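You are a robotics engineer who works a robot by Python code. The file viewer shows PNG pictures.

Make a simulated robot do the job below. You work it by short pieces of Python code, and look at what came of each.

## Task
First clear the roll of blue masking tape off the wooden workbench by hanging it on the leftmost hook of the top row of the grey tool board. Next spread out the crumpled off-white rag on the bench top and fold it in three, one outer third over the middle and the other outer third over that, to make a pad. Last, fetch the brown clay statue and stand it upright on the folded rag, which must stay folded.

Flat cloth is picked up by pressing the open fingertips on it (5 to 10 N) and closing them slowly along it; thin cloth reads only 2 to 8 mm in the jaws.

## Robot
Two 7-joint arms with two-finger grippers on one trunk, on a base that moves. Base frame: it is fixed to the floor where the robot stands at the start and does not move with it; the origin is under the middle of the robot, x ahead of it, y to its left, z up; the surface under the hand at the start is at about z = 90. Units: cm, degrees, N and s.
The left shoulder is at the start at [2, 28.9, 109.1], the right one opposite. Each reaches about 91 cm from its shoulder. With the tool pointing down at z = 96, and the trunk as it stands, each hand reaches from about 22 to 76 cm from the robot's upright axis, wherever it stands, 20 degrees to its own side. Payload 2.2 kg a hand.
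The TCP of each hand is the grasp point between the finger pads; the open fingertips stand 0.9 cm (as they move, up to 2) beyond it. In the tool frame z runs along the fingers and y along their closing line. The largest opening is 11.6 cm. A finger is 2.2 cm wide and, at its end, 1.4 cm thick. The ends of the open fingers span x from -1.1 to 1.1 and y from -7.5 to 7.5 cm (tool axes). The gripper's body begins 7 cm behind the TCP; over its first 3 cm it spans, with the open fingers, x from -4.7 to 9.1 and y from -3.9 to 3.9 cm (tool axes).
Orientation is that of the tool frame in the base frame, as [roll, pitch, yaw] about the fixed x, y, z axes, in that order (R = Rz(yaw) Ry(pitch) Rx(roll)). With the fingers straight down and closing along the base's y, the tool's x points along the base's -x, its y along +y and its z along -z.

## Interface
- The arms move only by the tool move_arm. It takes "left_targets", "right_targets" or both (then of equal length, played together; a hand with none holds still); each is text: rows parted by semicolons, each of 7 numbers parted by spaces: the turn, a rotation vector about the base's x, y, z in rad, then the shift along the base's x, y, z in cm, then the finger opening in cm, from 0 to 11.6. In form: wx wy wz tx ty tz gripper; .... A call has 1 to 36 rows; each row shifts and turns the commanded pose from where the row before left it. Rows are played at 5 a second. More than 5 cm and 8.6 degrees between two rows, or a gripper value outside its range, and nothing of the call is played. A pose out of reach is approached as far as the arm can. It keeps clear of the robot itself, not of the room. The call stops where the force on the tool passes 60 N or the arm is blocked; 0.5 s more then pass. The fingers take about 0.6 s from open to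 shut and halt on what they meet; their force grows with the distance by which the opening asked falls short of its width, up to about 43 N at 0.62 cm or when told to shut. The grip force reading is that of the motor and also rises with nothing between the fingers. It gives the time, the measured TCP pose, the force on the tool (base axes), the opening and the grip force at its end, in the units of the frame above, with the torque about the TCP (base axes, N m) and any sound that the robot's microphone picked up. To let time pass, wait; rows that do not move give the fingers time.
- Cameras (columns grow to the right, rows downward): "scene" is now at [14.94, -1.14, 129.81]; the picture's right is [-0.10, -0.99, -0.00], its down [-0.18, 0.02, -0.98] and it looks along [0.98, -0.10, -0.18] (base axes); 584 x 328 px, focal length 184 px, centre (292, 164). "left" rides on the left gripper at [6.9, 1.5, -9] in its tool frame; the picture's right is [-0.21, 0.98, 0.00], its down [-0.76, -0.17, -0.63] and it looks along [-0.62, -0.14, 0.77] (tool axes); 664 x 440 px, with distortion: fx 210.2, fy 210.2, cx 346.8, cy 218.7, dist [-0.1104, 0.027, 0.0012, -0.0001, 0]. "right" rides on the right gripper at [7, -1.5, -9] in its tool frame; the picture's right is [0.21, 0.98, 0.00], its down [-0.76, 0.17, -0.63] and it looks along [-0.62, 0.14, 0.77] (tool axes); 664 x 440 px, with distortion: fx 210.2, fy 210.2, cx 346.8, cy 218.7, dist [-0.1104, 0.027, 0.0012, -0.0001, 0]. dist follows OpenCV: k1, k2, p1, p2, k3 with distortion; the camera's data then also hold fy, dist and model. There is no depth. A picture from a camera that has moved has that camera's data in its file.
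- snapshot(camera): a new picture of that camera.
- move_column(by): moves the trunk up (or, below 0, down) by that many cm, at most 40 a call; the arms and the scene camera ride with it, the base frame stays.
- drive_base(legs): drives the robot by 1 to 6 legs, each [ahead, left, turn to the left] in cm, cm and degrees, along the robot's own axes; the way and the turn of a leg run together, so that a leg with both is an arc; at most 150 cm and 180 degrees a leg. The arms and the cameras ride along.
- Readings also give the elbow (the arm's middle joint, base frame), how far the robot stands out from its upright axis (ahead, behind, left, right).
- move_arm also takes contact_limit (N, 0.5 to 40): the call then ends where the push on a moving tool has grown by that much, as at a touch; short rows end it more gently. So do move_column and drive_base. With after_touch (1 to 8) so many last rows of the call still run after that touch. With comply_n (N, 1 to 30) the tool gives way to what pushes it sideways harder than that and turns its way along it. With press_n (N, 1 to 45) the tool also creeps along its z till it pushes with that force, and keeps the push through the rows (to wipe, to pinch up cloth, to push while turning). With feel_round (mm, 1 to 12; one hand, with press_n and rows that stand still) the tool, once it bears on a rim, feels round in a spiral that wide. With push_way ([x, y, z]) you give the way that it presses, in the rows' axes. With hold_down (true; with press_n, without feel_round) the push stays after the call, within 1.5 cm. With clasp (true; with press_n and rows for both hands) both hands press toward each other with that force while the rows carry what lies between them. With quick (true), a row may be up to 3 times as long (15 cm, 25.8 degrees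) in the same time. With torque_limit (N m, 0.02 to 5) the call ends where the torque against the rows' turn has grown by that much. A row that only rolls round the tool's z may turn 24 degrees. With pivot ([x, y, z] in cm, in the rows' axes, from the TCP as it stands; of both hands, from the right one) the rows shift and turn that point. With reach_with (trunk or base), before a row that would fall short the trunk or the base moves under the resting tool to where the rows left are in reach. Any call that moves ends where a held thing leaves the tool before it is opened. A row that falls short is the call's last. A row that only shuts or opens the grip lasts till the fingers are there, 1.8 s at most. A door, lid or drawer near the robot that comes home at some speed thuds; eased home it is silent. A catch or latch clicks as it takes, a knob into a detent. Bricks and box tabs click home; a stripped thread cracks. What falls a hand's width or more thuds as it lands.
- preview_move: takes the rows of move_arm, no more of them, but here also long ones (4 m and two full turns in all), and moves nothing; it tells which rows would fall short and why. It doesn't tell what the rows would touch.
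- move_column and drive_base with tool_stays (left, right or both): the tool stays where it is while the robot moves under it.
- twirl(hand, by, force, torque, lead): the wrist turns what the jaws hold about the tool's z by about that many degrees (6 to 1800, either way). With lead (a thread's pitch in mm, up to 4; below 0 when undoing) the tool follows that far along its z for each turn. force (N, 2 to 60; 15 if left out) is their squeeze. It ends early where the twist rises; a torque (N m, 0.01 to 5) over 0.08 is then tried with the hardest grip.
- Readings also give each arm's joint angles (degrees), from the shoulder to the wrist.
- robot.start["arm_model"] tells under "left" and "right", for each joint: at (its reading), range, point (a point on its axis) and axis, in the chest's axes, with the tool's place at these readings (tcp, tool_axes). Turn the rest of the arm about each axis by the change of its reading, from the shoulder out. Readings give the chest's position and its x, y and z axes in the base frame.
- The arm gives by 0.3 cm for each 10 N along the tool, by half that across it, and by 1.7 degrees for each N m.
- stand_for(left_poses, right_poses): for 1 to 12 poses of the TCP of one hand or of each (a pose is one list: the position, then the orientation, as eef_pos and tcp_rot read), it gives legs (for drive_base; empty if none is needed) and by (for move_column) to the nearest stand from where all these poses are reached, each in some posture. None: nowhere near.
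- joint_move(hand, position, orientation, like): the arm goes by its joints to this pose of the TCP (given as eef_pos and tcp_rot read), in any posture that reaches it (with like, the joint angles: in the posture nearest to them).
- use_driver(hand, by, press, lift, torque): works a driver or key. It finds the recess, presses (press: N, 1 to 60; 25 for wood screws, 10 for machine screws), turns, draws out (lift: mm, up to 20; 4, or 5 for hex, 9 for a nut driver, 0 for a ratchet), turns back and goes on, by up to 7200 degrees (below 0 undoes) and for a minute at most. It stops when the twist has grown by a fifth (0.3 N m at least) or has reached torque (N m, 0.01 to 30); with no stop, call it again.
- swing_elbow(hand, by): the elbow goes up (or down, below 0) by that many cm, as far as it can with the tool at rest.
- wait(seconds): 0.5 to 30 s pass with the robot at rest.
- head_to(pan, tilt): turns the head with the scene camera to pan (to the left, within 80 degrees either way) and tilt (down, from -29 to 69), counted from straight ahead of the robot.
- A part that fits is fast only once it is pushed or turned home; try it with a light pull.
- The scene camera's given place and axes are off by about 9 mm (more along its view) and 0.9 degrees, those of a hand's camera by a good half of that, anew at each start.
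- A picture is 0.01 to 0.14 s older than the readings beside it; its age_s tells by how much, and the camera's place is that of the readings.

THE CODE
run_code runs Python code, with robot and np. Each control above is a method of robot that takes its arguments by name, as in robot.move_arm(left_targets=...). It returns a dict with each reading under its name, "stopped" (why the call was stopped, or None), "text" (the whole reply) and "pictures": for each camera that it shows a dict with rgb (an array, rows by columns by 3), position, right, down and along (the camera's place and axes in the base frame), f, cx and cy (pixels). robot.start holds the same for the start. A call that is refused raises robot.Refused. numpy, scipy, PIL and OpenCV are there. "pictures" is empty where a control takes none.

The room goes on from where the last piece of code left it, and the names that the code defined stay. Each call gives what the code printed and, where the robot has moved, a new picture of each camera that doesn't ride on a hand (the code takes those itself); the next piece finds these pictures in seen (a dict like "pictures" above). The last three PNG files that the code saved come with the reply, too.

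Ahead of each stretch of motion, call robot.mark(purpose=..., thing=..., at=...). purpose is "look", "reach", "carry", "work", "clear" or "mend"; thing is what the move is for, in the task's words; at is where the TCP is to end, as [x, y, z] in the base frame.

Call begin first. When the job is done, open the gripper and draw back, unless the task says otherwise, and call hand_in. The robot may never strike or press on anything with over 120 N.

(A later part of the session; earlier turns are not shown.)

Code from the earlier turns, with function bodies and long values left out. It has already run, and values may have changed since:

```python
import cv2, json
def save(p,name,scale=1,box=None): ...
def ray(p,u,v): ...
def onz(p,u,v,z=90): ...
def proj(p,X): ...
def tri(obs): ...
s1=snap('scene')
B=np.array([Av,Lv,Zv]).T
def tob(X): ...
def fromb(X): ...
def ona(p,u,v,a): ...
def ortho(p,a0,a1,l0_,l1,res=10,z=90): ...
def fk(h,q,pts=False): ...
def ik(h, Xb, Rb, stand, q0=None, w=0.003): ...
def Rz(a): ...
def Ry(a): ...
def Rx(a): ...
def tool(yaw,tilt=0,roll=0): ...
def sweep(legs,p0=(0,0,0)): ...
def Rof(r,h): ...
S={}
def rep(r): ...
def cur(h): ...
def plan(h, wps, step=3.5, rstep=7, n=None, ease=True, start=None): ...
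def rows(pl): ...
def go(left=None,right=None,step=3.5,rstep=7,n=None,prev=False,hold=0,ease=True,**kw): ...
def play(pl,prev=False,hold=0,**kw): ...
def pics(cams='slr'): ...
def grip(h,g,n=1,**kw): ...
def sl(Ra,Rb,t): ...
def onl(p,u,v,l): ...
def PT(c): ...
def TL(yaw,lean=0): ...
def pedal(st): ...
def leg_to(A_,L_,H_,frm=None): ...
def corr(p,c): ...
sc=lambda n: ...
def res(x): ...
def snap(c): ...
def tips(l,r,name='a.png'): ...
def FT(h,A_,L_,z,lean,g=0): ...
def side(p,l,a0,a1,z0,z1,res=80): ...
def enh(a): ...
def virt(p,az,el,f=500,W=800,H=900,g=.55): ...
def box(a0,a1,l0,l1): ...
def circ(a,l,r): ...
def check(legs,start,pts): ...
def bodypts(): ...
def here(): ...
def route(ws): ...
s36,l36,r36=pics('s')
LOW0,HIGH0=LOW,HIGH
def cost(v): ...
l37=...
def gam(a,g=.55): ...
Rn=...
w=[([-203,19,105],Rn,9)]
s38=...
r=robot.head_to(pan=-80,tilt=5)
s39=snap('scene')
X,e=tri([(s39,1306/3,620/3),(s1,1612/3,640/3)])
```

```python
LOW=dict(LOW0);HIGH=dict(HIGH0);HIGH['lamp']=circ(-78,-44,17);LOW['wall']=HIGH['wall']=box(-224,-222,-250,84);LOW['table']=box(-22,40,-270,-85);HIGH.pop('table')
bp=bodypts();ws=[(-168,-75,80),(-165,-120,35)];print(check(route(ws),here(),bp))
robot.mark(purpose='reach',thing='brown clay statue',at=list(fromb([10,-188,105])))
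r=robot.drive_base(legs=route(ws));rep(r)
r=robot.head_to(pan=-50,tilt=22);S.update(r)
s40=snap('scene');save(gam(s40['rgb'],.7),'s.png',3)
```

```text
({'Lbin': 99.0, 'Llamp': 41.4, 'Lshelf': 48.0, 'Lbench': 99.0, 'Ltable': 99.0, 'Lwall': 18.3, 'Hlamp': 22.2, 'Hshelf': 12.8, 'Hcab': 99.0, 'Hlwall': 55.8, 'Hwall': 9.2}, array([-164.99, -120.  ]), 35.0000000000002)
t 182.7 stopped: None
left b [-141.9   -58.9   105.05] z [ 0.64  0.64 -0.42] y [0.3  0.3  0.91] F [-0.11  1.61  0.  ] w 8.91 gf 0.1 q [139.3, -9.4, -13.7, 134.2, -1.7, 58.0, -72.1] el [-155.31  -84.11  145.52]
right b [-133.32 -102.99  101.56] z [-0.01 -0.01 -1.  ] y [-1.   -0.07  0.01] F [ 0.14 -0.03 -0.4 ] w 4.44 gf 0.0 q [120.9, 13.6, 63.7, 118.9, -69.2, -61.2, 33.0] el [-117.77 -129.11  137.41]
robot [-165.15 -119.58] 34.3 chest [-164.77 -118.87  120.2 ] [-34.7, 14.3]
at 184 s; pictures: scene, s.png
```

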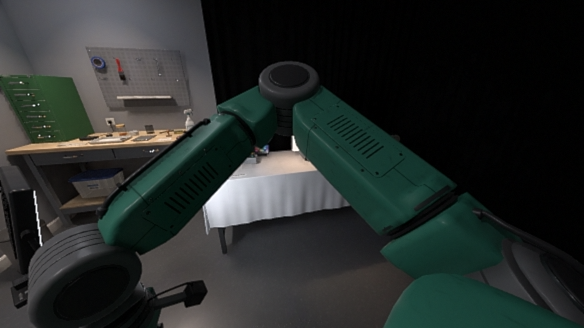

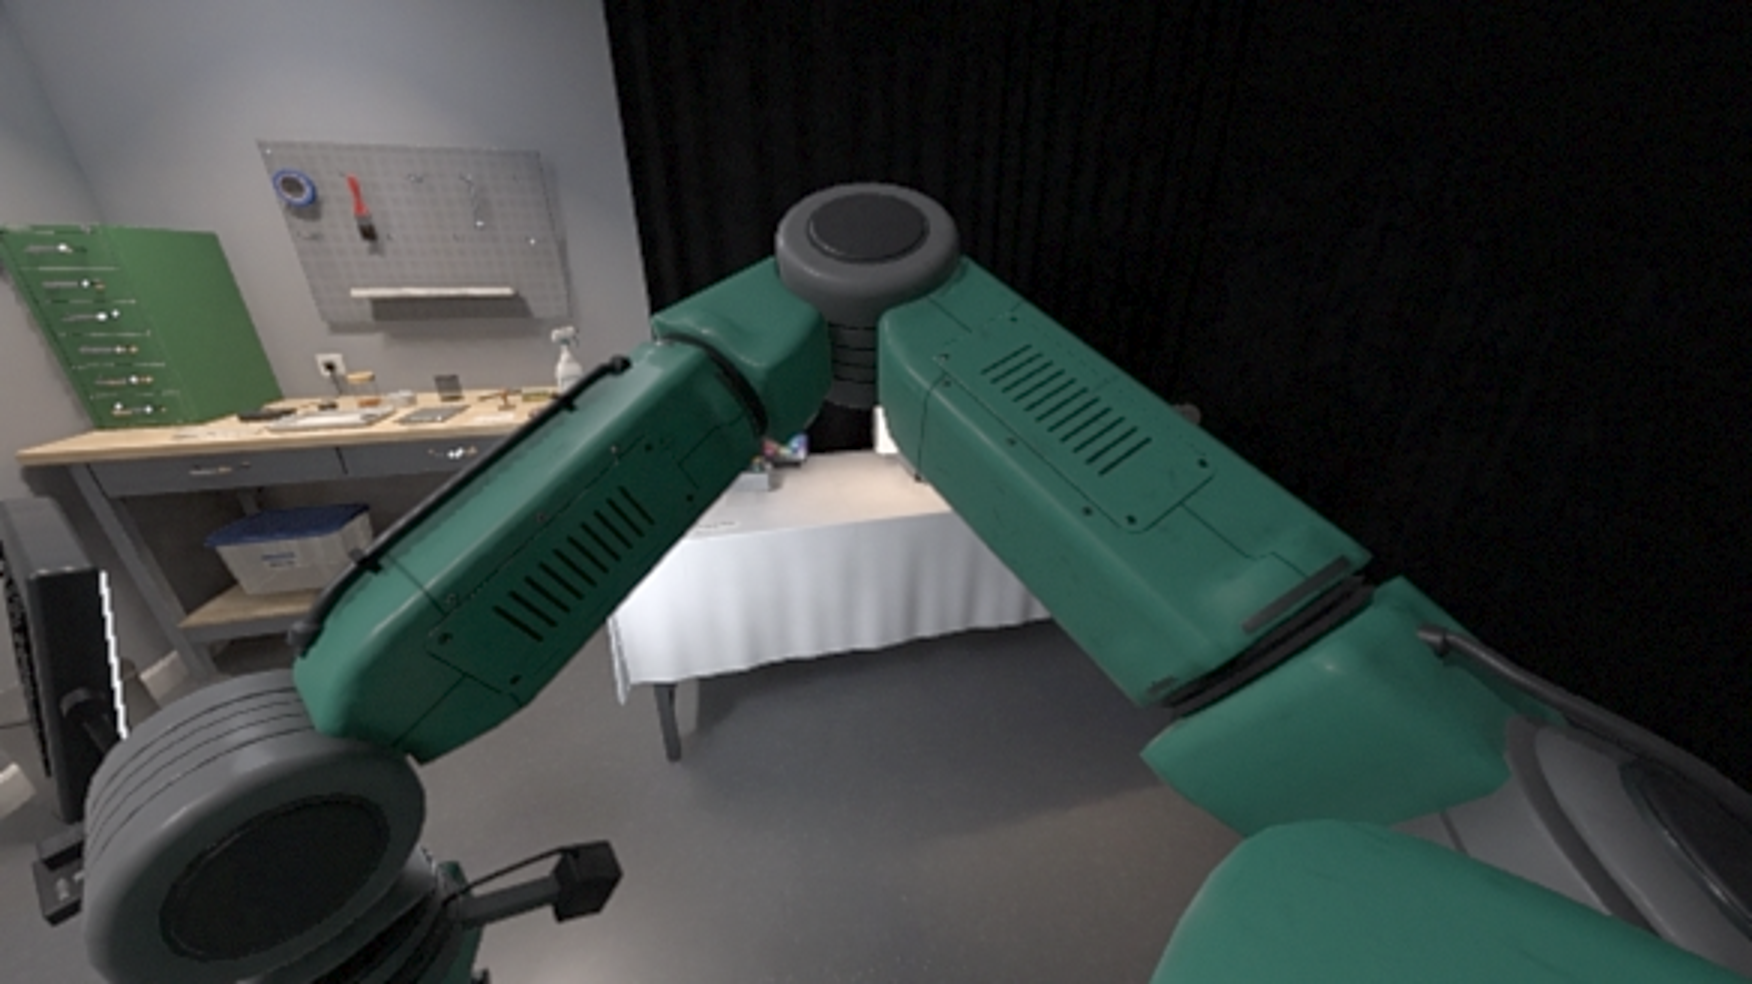

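```python
ws=[(-140,-160,-5),(-80,-195,0)];print(check(route(ws),here(),bp))
r=robot.drive_base(legs=route(ws));rep(r)
r=robot.head_to(pan=5,tilt=25);S.update(r)
s41,l41,r41=pics('');save(gam(s41['rgb'],.7),'s.png',3);save(gam(l41['rgb'],.7),'l.png',2)
```

```text
({'Lbin': 99.0, 'Llamp': 62.3, 'Lshelf': 99.0, 'Lbench': 99.0, 'Ltable': 29.8, 'Lwall': 19.1, 'Hlamp': 24.4, 'Hshelf': 91.3, 'Hcab': 99.0, 'Hlwall': 99.0, 'Hwall': 35.5}, array([ -80., -195.]), -2.4868995751603507e-14)
t 190.5 stopped: None
left b [ -26.7  -157.6   104.97] z [ 0.89  0.17 -0.42] y [0.41 0.08 0.91] F [-0.17  0.61  0.6 ] w 8.91 gf 0.2 q [139.3, -9.3, -13.8, 134.3, -1.7, 58.0, -72.1] el [ -52.02 -170.93  145.51]
right b [ -44.38 -198.9   101.59] z [-0.01  0.   -1.  ] y [-0.87  0.5   0.01] F [-0.61 -0.17 -0.7 ] w 4.44 gf 0.1 q [120.9, 13.6, 63.7, 119.0, -69.2, -61.2, 33.1] el [ -45.75 -229.16  137.7 ]
robot [ -79.46 -194.62] 0.1 chest [ -79.18 -194.4   120.21] [-34.7, 14.3]
at 192 s; pictures: scene, s.png, l.png
```

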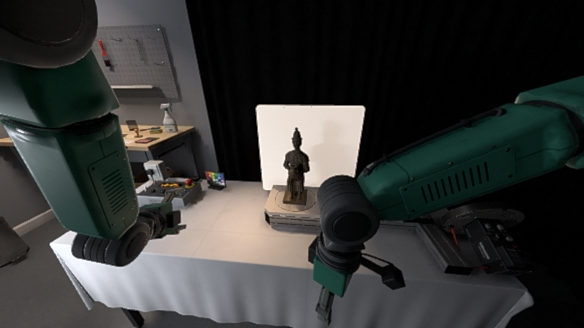

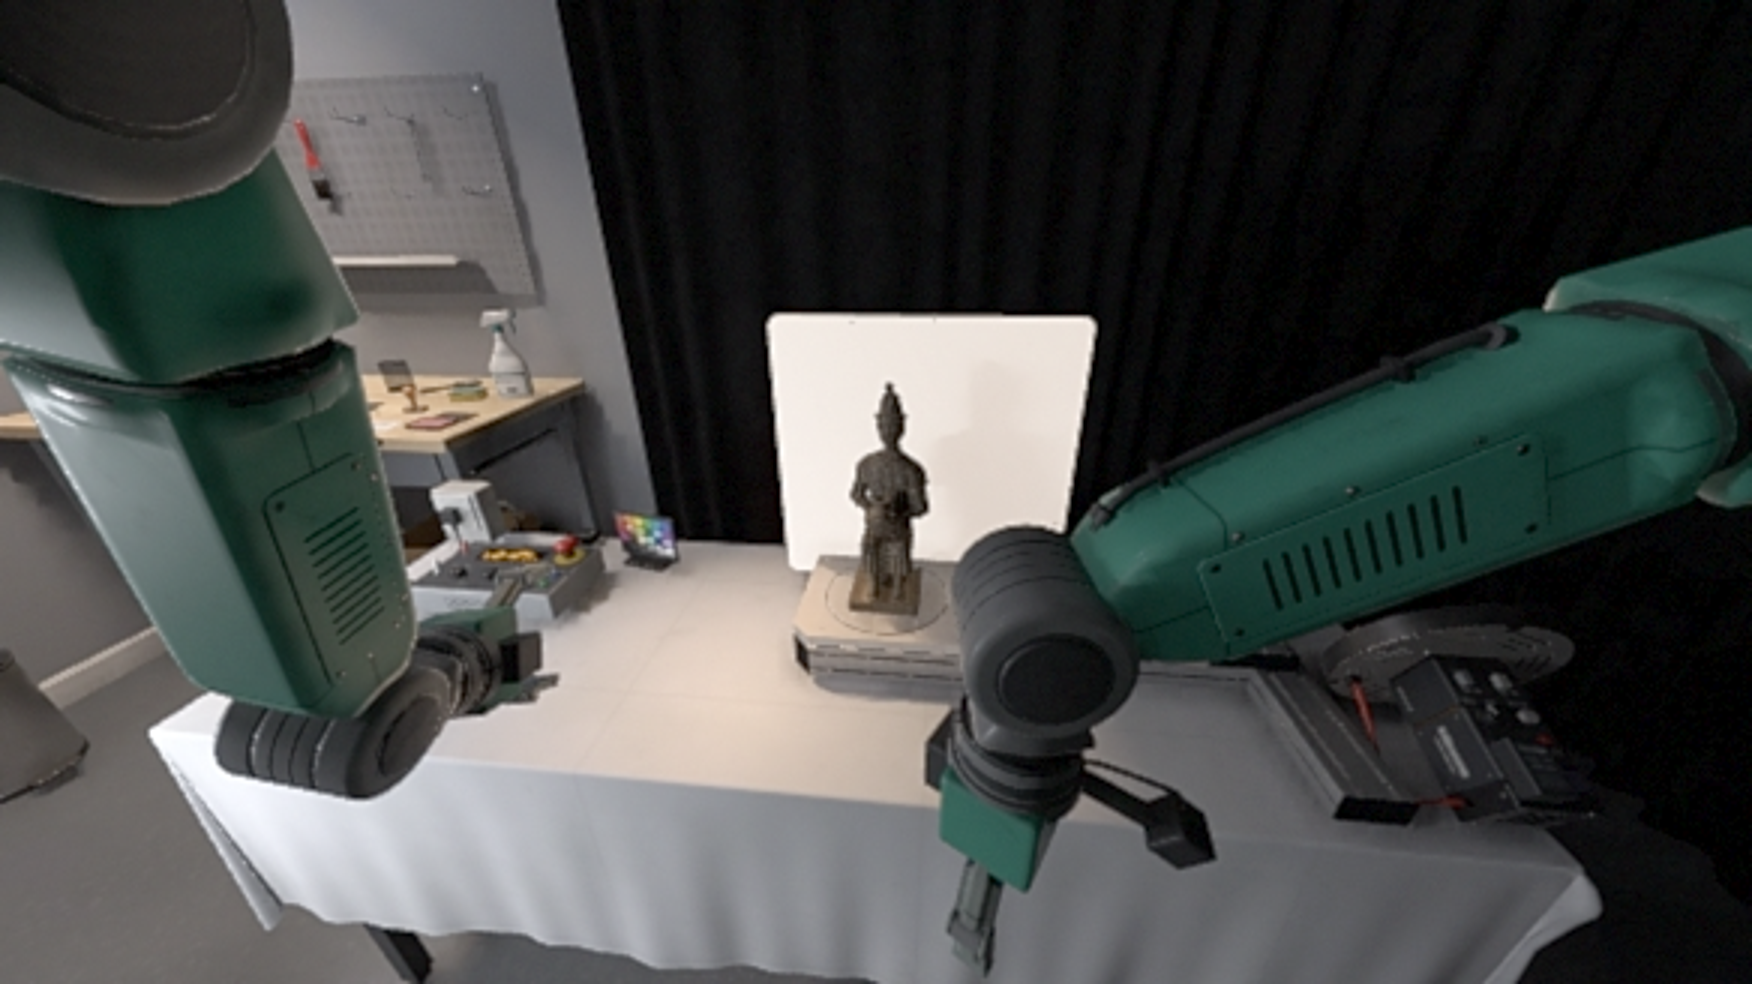

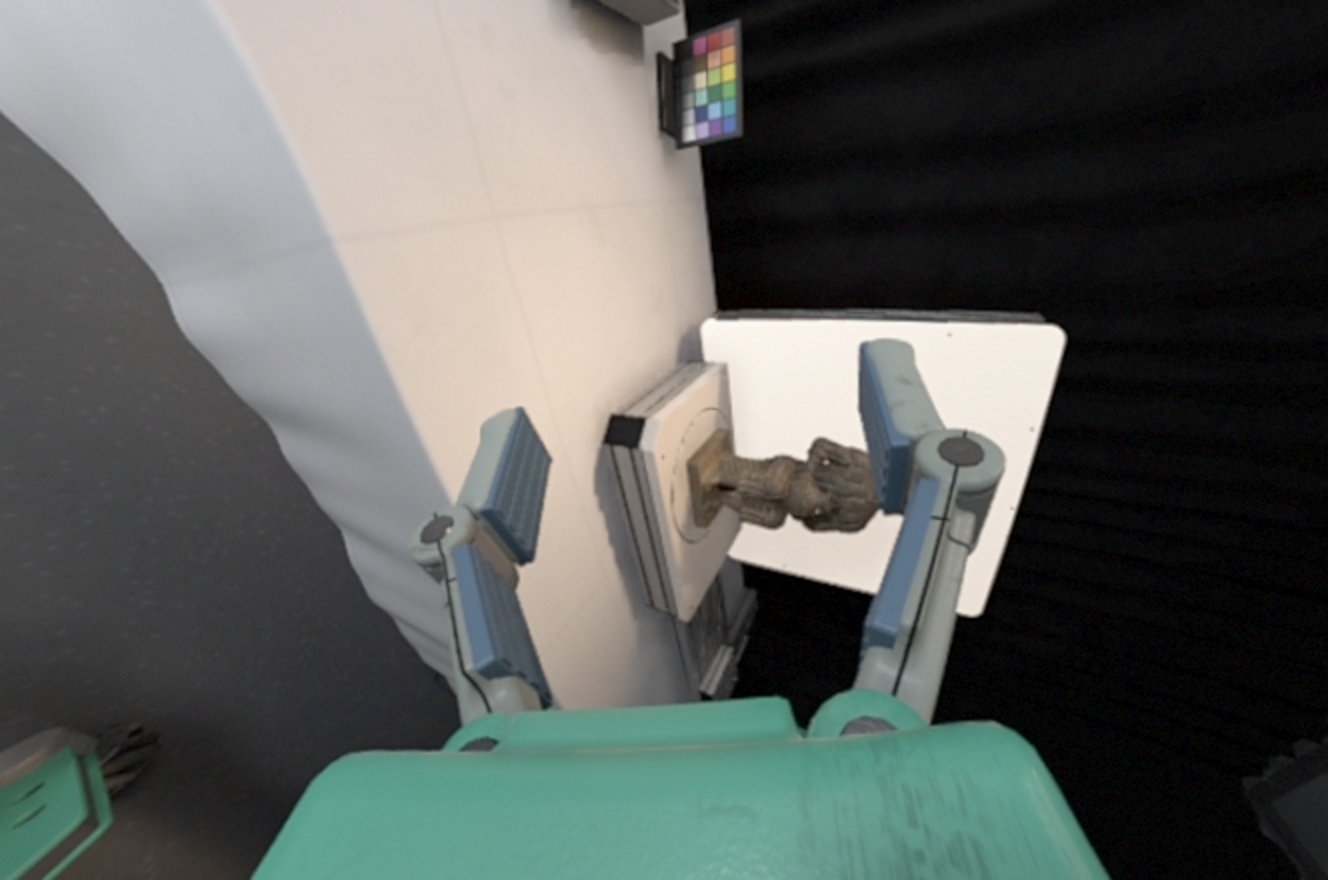

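```python
import time
time.sleep(2)
s42,l42,r42=pics('')
def aim(p,X,f=1500,W=560,H=900,g=.6):
    d=np.array(X)-tob(p['position']);return virt(p,np.degrees(np.arctan2(d[1],d[0])),np.degrees(np.arctan2(d[2],np.hypot(d[0],d[1]))),f*np.linalg.norm(d)/75,W,H,g)
C=[10,-189,100]
va,vb,vc=aim(s41,C),aim(l41,C),aim(l42,C)
save(np.hstack([va['rgb'],vb['rgb'],vc['rgb']]),'a.png')
print(np.abs(l41['rgb'][210:270,340:440].astype(float)-l42['rgb'][210:270,340:440]).mean())
```

```text
8.367666666666667
at 192 s; pictures: a.png
```

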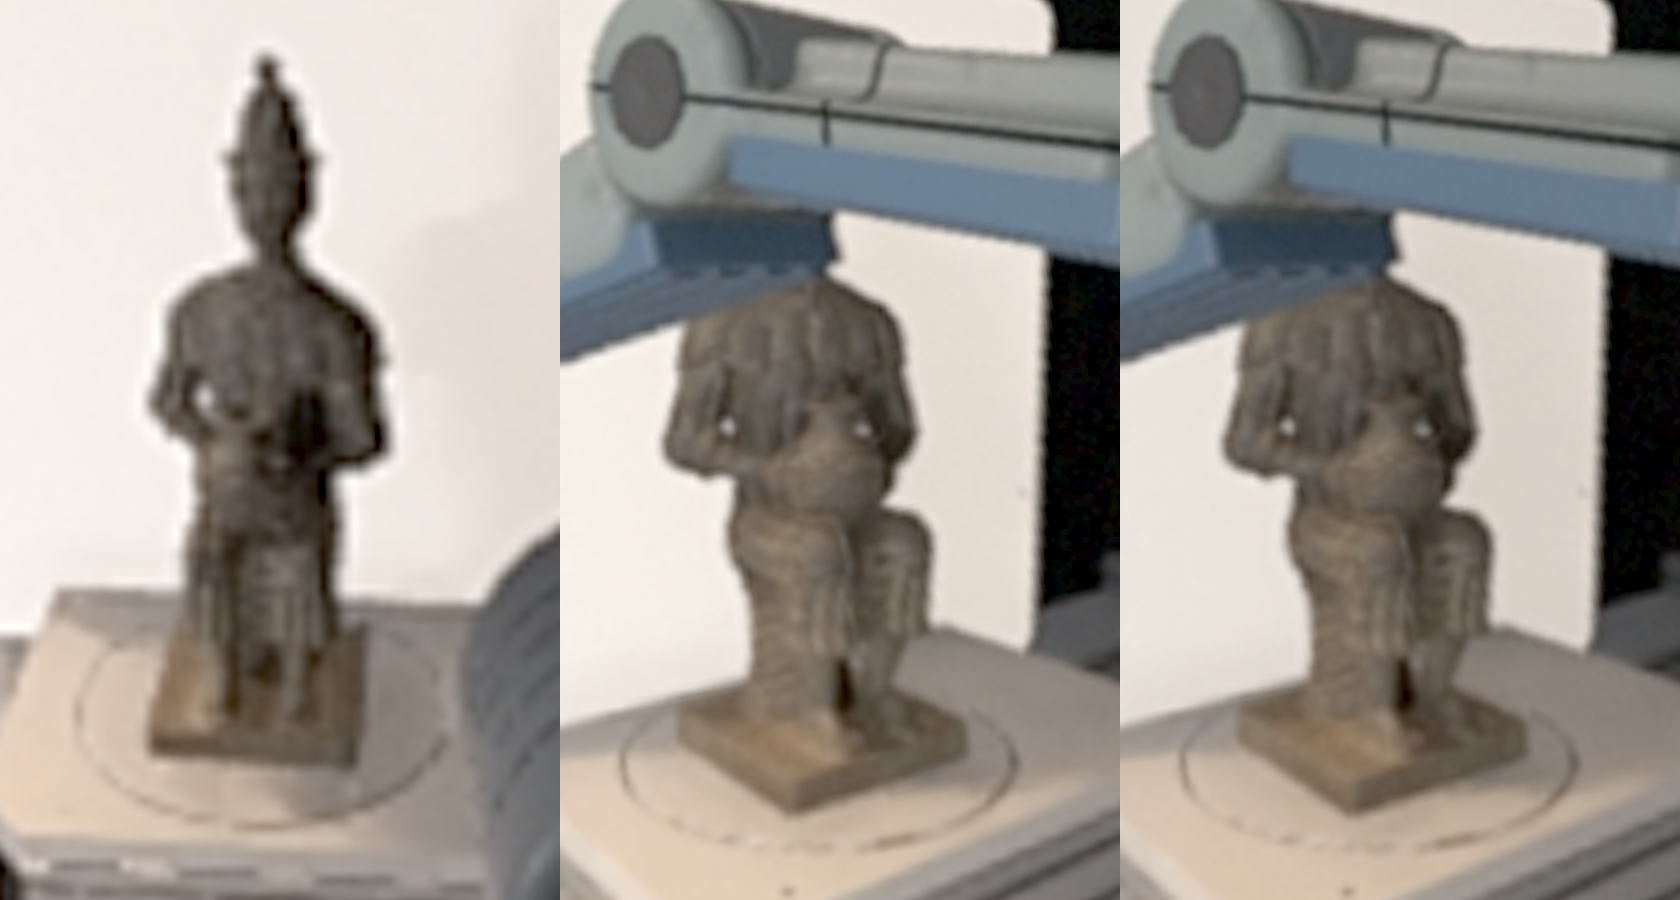

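```python
for nm,a,b in [('FLb',(150,756),(232,815)),('FRb',(357,767),(408,753)),('FLt',(150,733),(230,783)),('FRt',(358,738),(409,722)),('BLt',(172,620),(118,708)),('neck',(270,262),(243,272)),('elbowL',(160,420),(117,455)),('jar',(232,485),(268,470)),('kneeR',(315,560),(345,530)),('kneeL',(215,560),(262,545))]:
    X,e=tri([(va,*a),(vb,*b)]);print(nm,tob(X),e)
X,e=tri([(va,266,55),(s39,470+64.5,155+22.8)]);print('top',tob(X),e)
print([tob(onz(vb,*p,84.6)) for p in [(118,708),(230,783),(409,722)]],[tob(onz(va,*p,84.6)) for p in [(150,733),(358,738),(368,626)]])
def front(p,a,l0,l1,z0,z1,res=22):
    ll=np.arange(l1,l0,-1/res);zz=np.arange(z1,z0,-1/res)
    LL,ZZ=np.meshgrid(ll,zz);X=np.stack([np.full_like(LL,a),LL,ZZ],-1)@B.T
    uv=proj(p,X.reshape(-1,3)).reshape(2,*LL.shape).astype(np.float32)
    im=np.ascontiguousarray(gam(cv2.remap(p['rgb'],uv[0]-.5,uv[1]-.5,cv2.INTER_CUBIC),.6))
    for l in range(int(l0),int(l1)+1,2):
        cv2.putText(im,str(l),(int((l1-l)*res)-15,12),0,0.4,(0,160,255),1)
        for z in range(int(z0),int(z1)+1,2): cv2.drawMarker(im,(int((l1-l)*res),int((z1-z)*res)),(0,120,255),cv2.MARKER_CROSS,5,1)
    for z in range(int(z0),int(z1)+1,2): cv2.putText(im,str(z),(2,int((z1-z)*res)),0,0.4,(0,160,255),1)
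    return im
save(np.hstack([front(p,10,-202,-176,78,122) for p in (s41,l41,s39)]),'a.png')
```

```text
FLb [   5.47 -182.49   84.26] [0.06, 0.06]
FRb [   4.87 -193.28   84.46] [0.01, 0.01]
FLt [   5.6  -182.52   85.71] [0.12, 0.12]
FRt [   4.91 -193.3    86.18] [0.06, 0.06]
BLt [  15.33 -182.52   86.3 ] [0.08, 0.08]
neck [  12.35 -188.43  108.92] [0.17, 0.17]
elbowL [  14.3  -182.32   99.65] [0.29, 0.29]
jar [   7.89 -186.7    99.35] [0.25, 0.25]
kneeR [   6.92 -190.86   95.89] [0.33, 0.33]
kneeL [   7.08 -185.83   95.78] [0.48, 0.48]
top [  13.76 -188.12  118.69] [0.18, 0.18]
[array([  19.1 , -184.75,   84.6 ]), array([   7.69, -184.01,   84.6 ]), array([   7.43, -195.94,   84.6 ])] [array([   6.87, -182.32,   84.6 ]), array([   7.12, -193.28,   84.6 ]), array([  17.84, -193.64,   84.6 ])]
at 192 s; pictures: a.png
```

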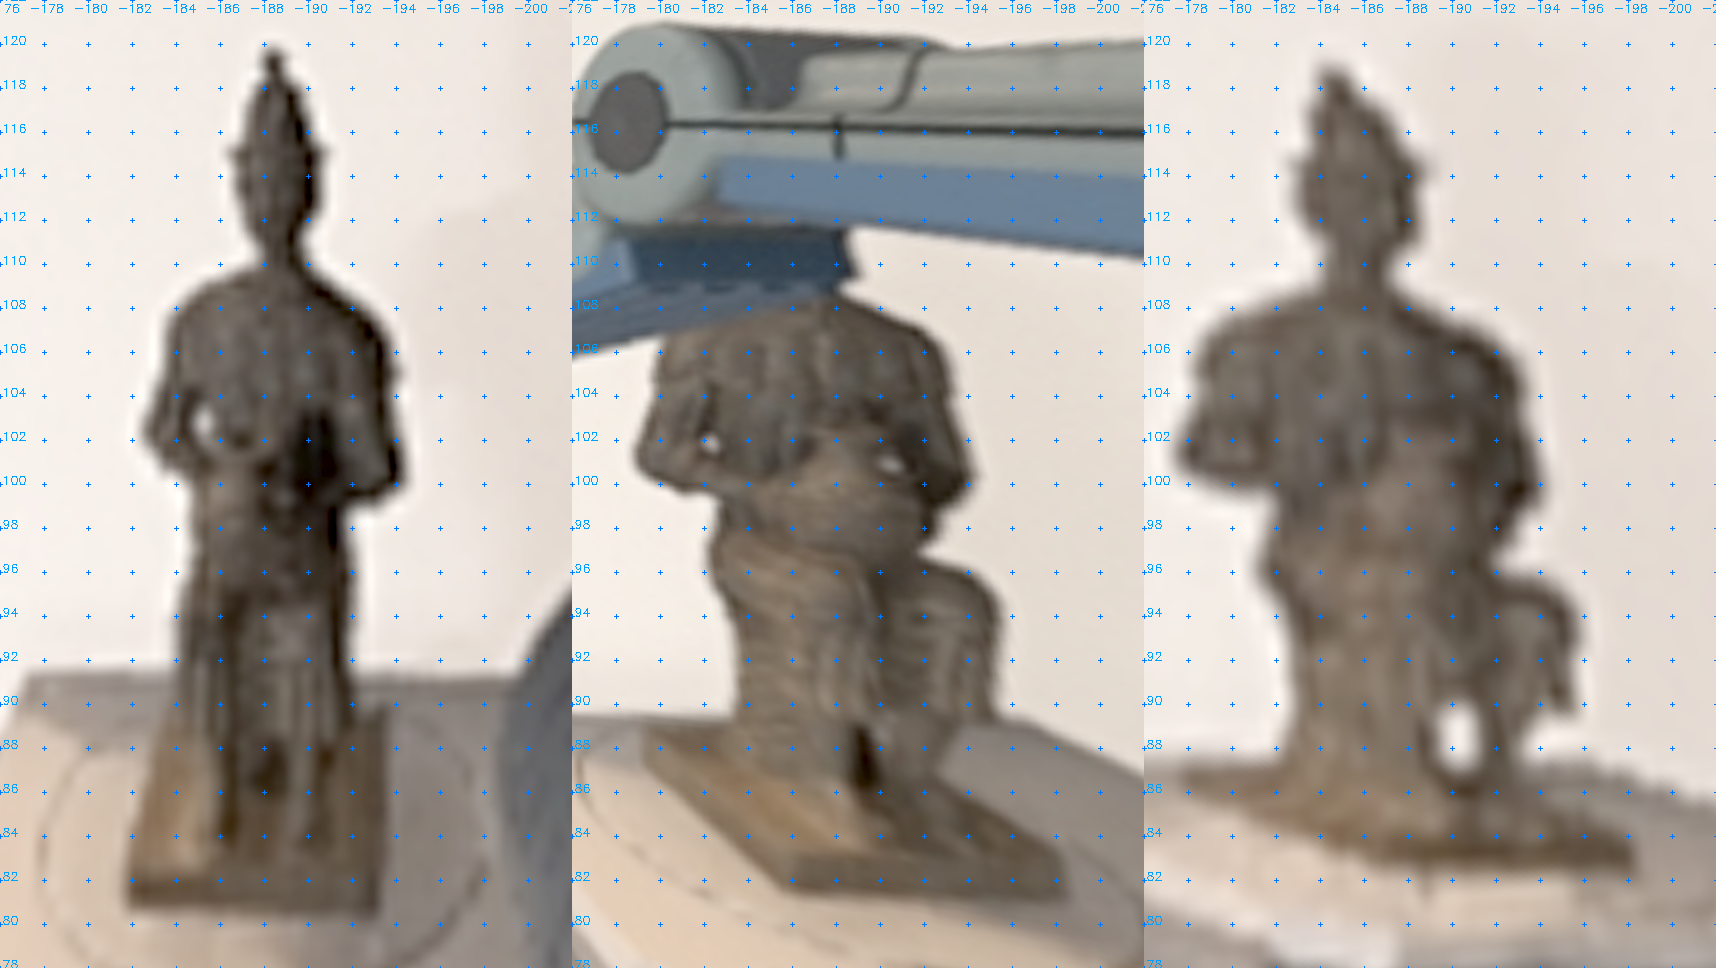

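```python
P,R=cur('left')
def tx(p,u,v,x=1.0):
    o,d=ray(p,u/2,v/2);o=R.T@(tob(o)-P);d=R.T@tob(d);return (o+d*(x-o[0])/d[0])[1:]
print('w8.9 +y',[tx(l42,*q) for q in [(868,345),(910,445),(960,452),(935,480),(893,635),(868,632)]])
print('w8.9 -y',[tx(l42,*q) for q in [(522,408),(483,512),(436,529),(467,548),(503,660)]])
print('w4.5 +y',[tx(l42,*q) for q in [(770,355),(820,445),(878,440),(865,475),(863,638)]])
print('w4.5 -y',[tx(l42,*q) for q in [(597,386),(553,487),(497,500),(525,522),(530,655)]])
```

```text
w8.9 +y [array([5.17, 1.26]), array([ 4.69, -2.74]), array([ 5.47, -3.14]), array([ 4.76, -3.71]), array([ 3.16, -6.26]), array([ 2.85, -6.17])]
w8.9 -y [array([-4.8 ,  1.36]), array([-4.31, -2.79]), array([-5.39, -3.11]), array([-4.28, -3.76]), array([-2.56, -6.11])]
w4.5 +y [array([2.6 , 1.65]), array([ 3.05, -2.33]), array([ 4.17, -2.46]), array([ 3.65, -3.33]), array([ 2.77, -6.25])]
w4.5 -y [array([-2.48,  1.77]), array([-2.73, -2.32]), array([-4.08, -2.47]), array([-3.1 , -3.25]), array([-2.11, -6.05])]
at 192 s; pictures: none, as the robot has not moved
```

```python
q0=S['left_joint angles']
for roll in (0,180):
    for st,P,yaw in [((-54,-165,-28,120),[12.5,-187.5,105],-90),((-54,-165,-28,120),[12.5,-174,106],-90),((-55,-152,-42,120),[12.5,-187.5,105],-90),((-55,-152,-42,120),[12.5,-174,106],-90),((22,8,18,120),[69.5,39.3,111.3],0),((22,8,18,120),[69.5,39.3,111.3],-20)]:
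        for qq in (q0,[120,10,40,80,-120,-70,0 if roll==180 else 150]):
            a=ik('left',P,tool(yaw,85,roll),st,q0=qq);print(roll,a[1],a[0].round(),a[2].round(),end=' | ')
        print()
print(tob(onz(s41,600/3,775/3,76)),tob(onz(s41,150/3,733/3,76)),ona(s41,700/3,970/3,-21))
X,e=tri([(s41,768/3,316/3),(l41,1064/2,327/2)]);print('panel',tob(X),e)
```

```text
0 0.01 [112.  -6. -10.  76. -62.  77.  38.] [ -10. -160.  131.] | 0 0.0 [  84.   37.   78.   76. -156.   24.   61.] [  -2. -138.  116.] | 
0 0.0 [118.   2. -18.  90. -70.  89.  32.] [  -8. -154.  135.] | 0 0.0 [  91.   55.   69.   90. -154.   30.   58.] [  -5. -127.  119.] | 
0 0.01 [112.   0.  -8.  74. -58.  68.  36.] [  -8. -155.  131.] | 0 0.01 [  78.   40.   88.   74. -161.   15.   63.] [   2. -136.  114.] | 
0 0.0 [121.   9. -15.  93. -65.  80.  28.] [  -6. -149.  136.] | 0 0.01 [  81.   61.   83.   93. -154.   18.   56.] [   1. -123.  117.] | 
0 0.0 [133.  16.  24. 131.  -8.  73. -27.] [ 39.  53. 142.] | 0 6.08 [ 142.  -12.   20.  131. -164.  -75.  172.] [ 40.  36. 146.] | 
0 0.0 [134.  24.  18. 127. -40.  58. -16.] [ 36.  58. 141.] | 0 0.01 [  49.   52.  125.  127. -164.  -33.   53.] [ 25.  68. 106.] | 
180 0.0 [ 105.  -23.  -37.   76.  -40.   92. -130.] [ -15. -167.  127.] | 180 0.01 [  81.   37.   83.   76. -164.   23. -114.] [  -3. -138.  115.] | 
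180 0.0 [ 107.  -17.  -43.   90.  -46.  109. -135.] [ -12. -164.  128.] | 180 0.01 [  86.   56.   76.   90. -161.   29. -116.] [  -5. -126.  118.] | 
180 0.0 [ 103.  -19.  -40.   74.  -33.   84. -127.] [ -15. -162.  126.] | 180 0.01 [  77.   40.   89.   74. -164.   15. -115.] [   2. -136.  114.] | 
180 0.0 [ 107.  -15.  -45.   93.  -38.  103. -133.] [ -13. -161.  129.] | 180 0.01 [  76.   61.   90.   93. -164.   17. -116.] [   1. -123.  115.] | 
180 0.0 [ 142.  -23.    2.  131.   -3.   78. -163.] [ 41.  30. 145.] | 180 5.64 [ 143.  -23.   14.  131. -164.  -76.    6.] [ 41.  29. 145.] | 
180 0.0 [ 136.  -23.  -12.  127.  -30.   89. -153.] [ 43.  31. 142.] | 180 0.02 [  49.   52.  125.  127. -164.  -33. -127.] [ 25.  68. 106.] | 
[ -20.16 -153.41   76.  ] [-19.25 -86.62  76.  ] [ -21.   -160.47   32.42]
panel [  23.74 -168.25  126.68] [0.08, 0.08]
at 192 s; pictures: none, as the robot has not moved
```

```python
robot.mark(purpose='reach',thing='brown clay statue',at=list(fromb([12.5,-187.5,105])))
r=robot.drive_base(legs=route([(-56,-160,-35)]));rep(r)
Rs=tool(-90,86,0)
w=[([12.3,-173,106],Rs,9.5)]
r=go(left=w+[([12.5,-187.5,105],Rs,9.5)],prev=True)
if 'every row' in r['text']:
    r=go(left=w,rstep=6.5)
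    s43,l43,r43=pics('');save(gam(s43['rgb'],.7),'s.png',3);save(gam(l43['rgb'],.7),'l.png',2)
```

```text
t 195.3 stopped: None
left b [   8.57 -160.11  105.07] z [ 0.83 -0.38 -0.42] y [ 0.38 -0.17  0.91] F [-0.55  0.11  0.5 ] w 8.91 gf 0.0 q [139.3, -9.3, -13.8, 134.2, -1.8, 58.0, -72.0] el [ -19.68 -156.27  145.72]
right b [ -29.61 -183.55  101.53] z [-0.01  0.01 -1.  ] y [-0.42  0.91  0.01] F [-0.53 -0.83  0.2 ] w 4.44 gf 0.0 q [120.9, 13.5, 63.7, 118.9, -69.2, -61.3, 33.1] el [ -48.45 -207.67  137.83]
robot [ -55.99 -159.75] -35.1 chest [ -55.61 -159.94  120.19] [-34.7, 14.3]
every row is in reach
t 199.0 stopped: None
left b [  12.17 -172.83  105.91] z [ 0.   -1.   -0.07] y [ 1.  0. -0.] F [0.17 0.47 0.3 ] w 9.2 gf 0.2 q [117.7, 43.3, 22.4, 91.5, -105.4, 48.9, 28.3] el [  -3.5  -132.09  130.53]
right b [ -29.63 -183.6   101.54] z [-0.01  0.01 -1.  ] y [-0.42  0.91  0.01] F [-0.8  -0.41  0.4 ] w 4.44 gf 0.0 q [120.9, 13.8, 63.6, 119.1, -69.3, -61.1, 33.1] el [ -48.41 -207.68  137.69]
robot [ -56.01 -159.79] -35.1 chest [ -55.58 -159.99  120.27] [-34.7, 14.3]
  > left joints allow a turn about the tool's z of: [230.0, -140.0]
at 199 s; pictures: scene, s.png, l.png
```

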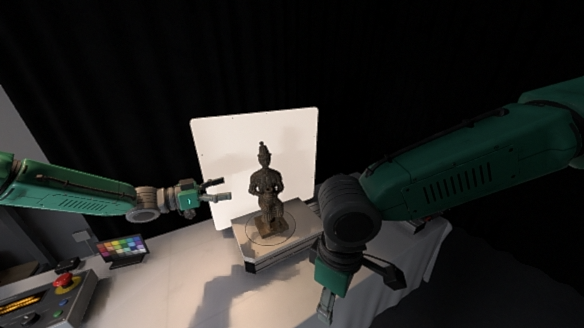

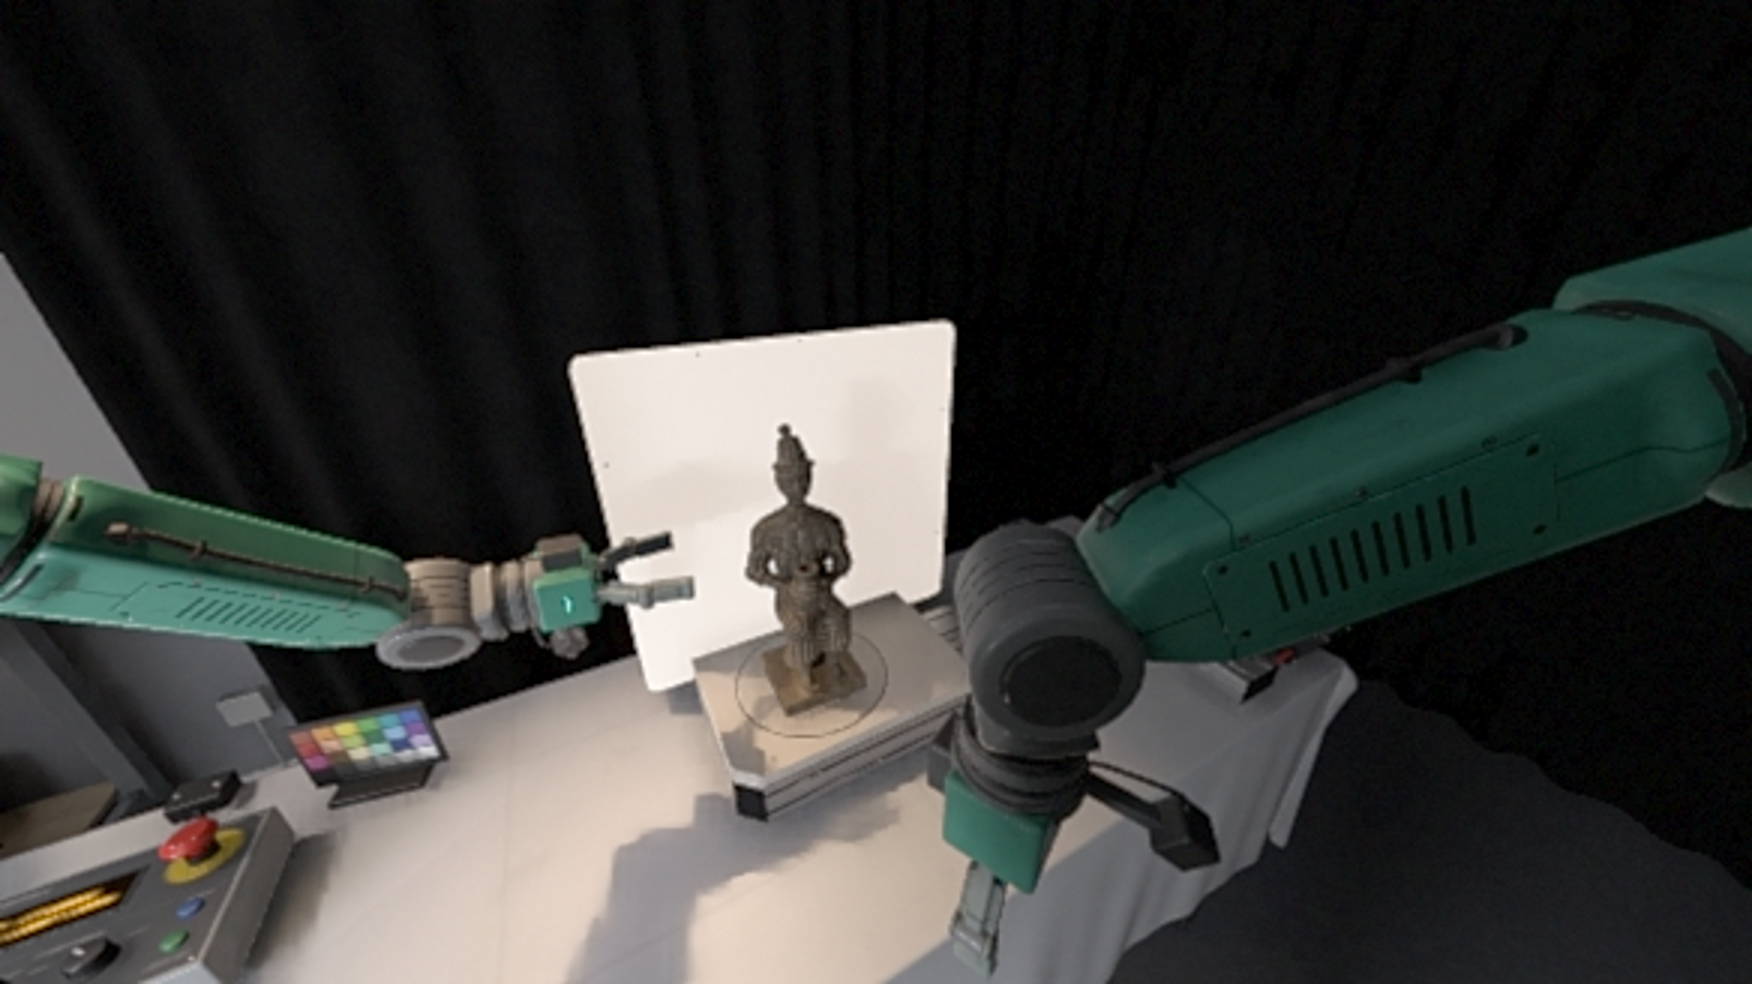

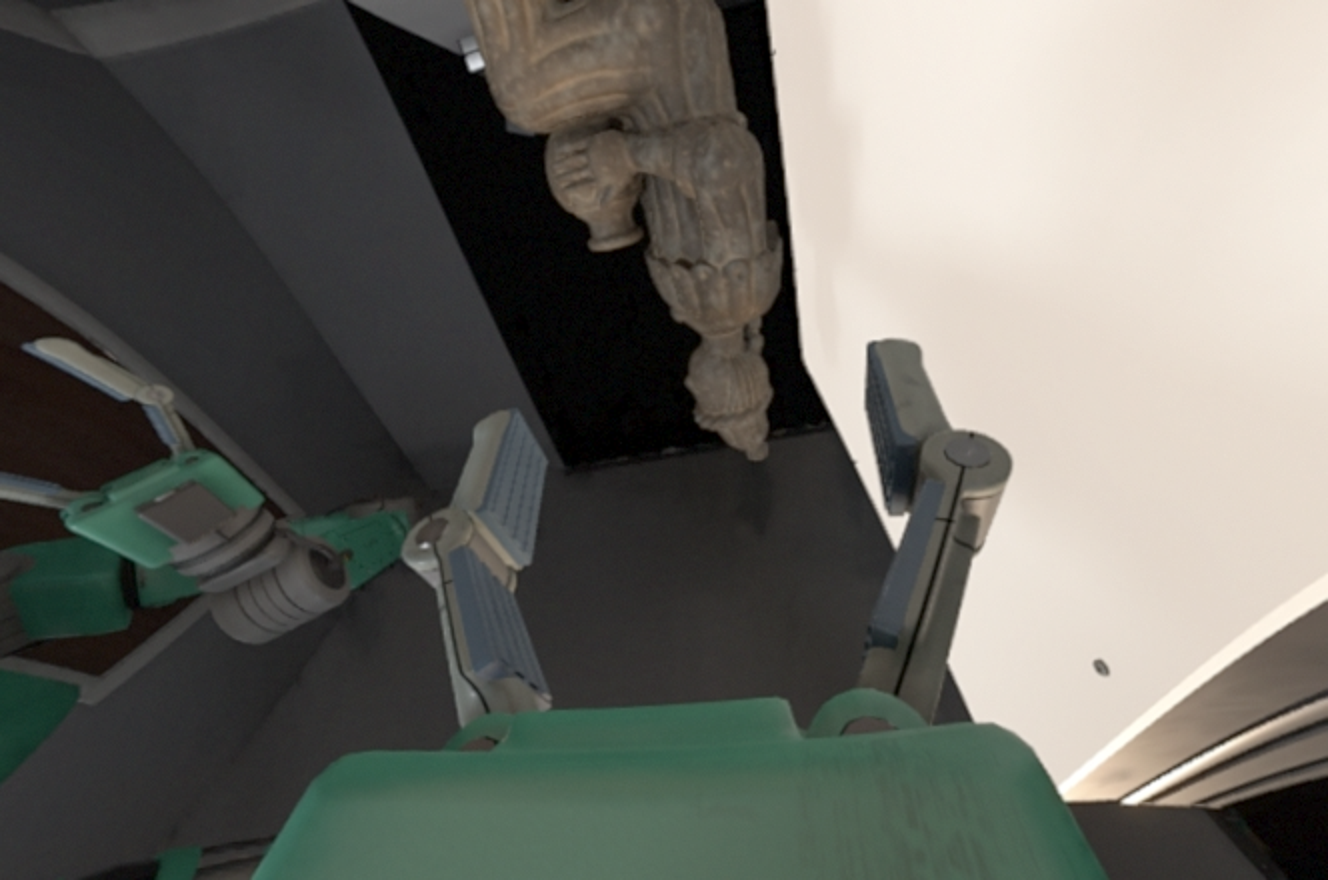

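```python
X,e=tri([(s43,785/3,428/3),(l43,757/2,456/2),(s41,890/3,384/3)]);print('top',tob(X),e)
X,e=tri([(s43,803/3,567/3),(l43,615/2,243/2)]);print('jar',tob(X),e)
for nm,a,b in [('FLb',(787,716),(232,815)),('FRb',(867,686),(408,753)),('BLt',(761,655),(118,708))]:
    X,e=tri([(s43,a[0]/3,a[1]/3),(vb,*b)]);print(nm,tob(X),e)
vd=aim(s43,[10,-188,101],1800,560,1040)
save(np.hstack([side(l43,-187.8,3,21,94,120,40),vd['rgb']]),'a.png')
```

```text
top [  13.74 -188.12  118.68] [0.17, 0.19, 0.12]
jar [   8.48 -187.09  102.77] [0.21, 0.21]
FLb [   5.38 -182.35   84.42] [0.04, 0.04]
FRb [   4.84 -193.32   84.43] [0.06, 0.06]
BLt [  15.54 -182.65   86.25] [0.04, 0.04]
at 199 s; pictures: a.png
```

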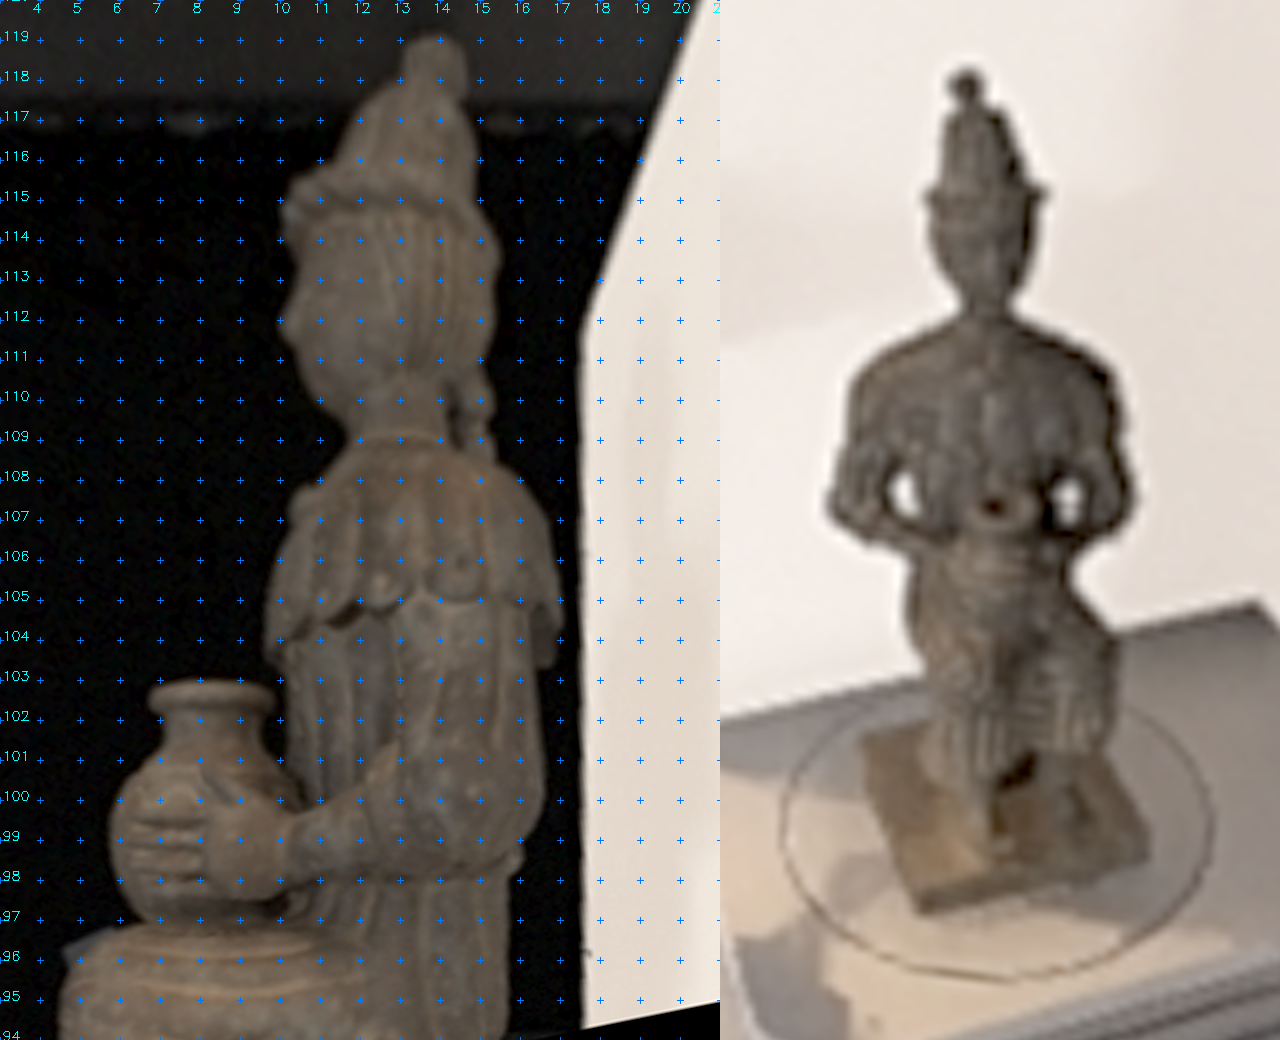

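```python
r=go(left=[([13.1,-179,105.3],Rs,10.3),([13.2,-187.8,104.8],Rs,10.3)],step=1.8)
s44,l44,r44=pics('');save(gam(l44['rgb'],.7),'l.png',2);save(aim(s44,[10,-186,101],1800,800,1000)['rgb'],'a.png')
```

```text
t 201.9 stopped: None
left b [  13.26 -187.81  104.88] z [-0.   -1.   -0.07] y [ 1. -0. -0.] F [-0.5  -0.69 -0.8 ] w 10.14 gf 0.0 q [105.7, 25.1, 31.8, 71.9, -97.3, 45.3, 32.8] el [  -2.96 -145.14  126.5 ]
right b [ -29.7  -183.69  101.51] z [-0.01  0.01 -1.  ] y [-0.42  0.91  0.01] F [-0.3   0.28  0.5 ] w 4.44 gf 0.0 q [121.0, 13.6, 63.7, 119.1, -69.2, -61.2, 33.2] el [ -48.73 -207.81  137.81]
robot [ -56.01 -159.79] -35.1 chest [ -55.68 -160.1   120.26] [-34.7, 14.3]
  > left joints allow a turn about the tool's z of: [210.0, -130.0]
at 202 s; pictures: scene, l.png, a.png
```

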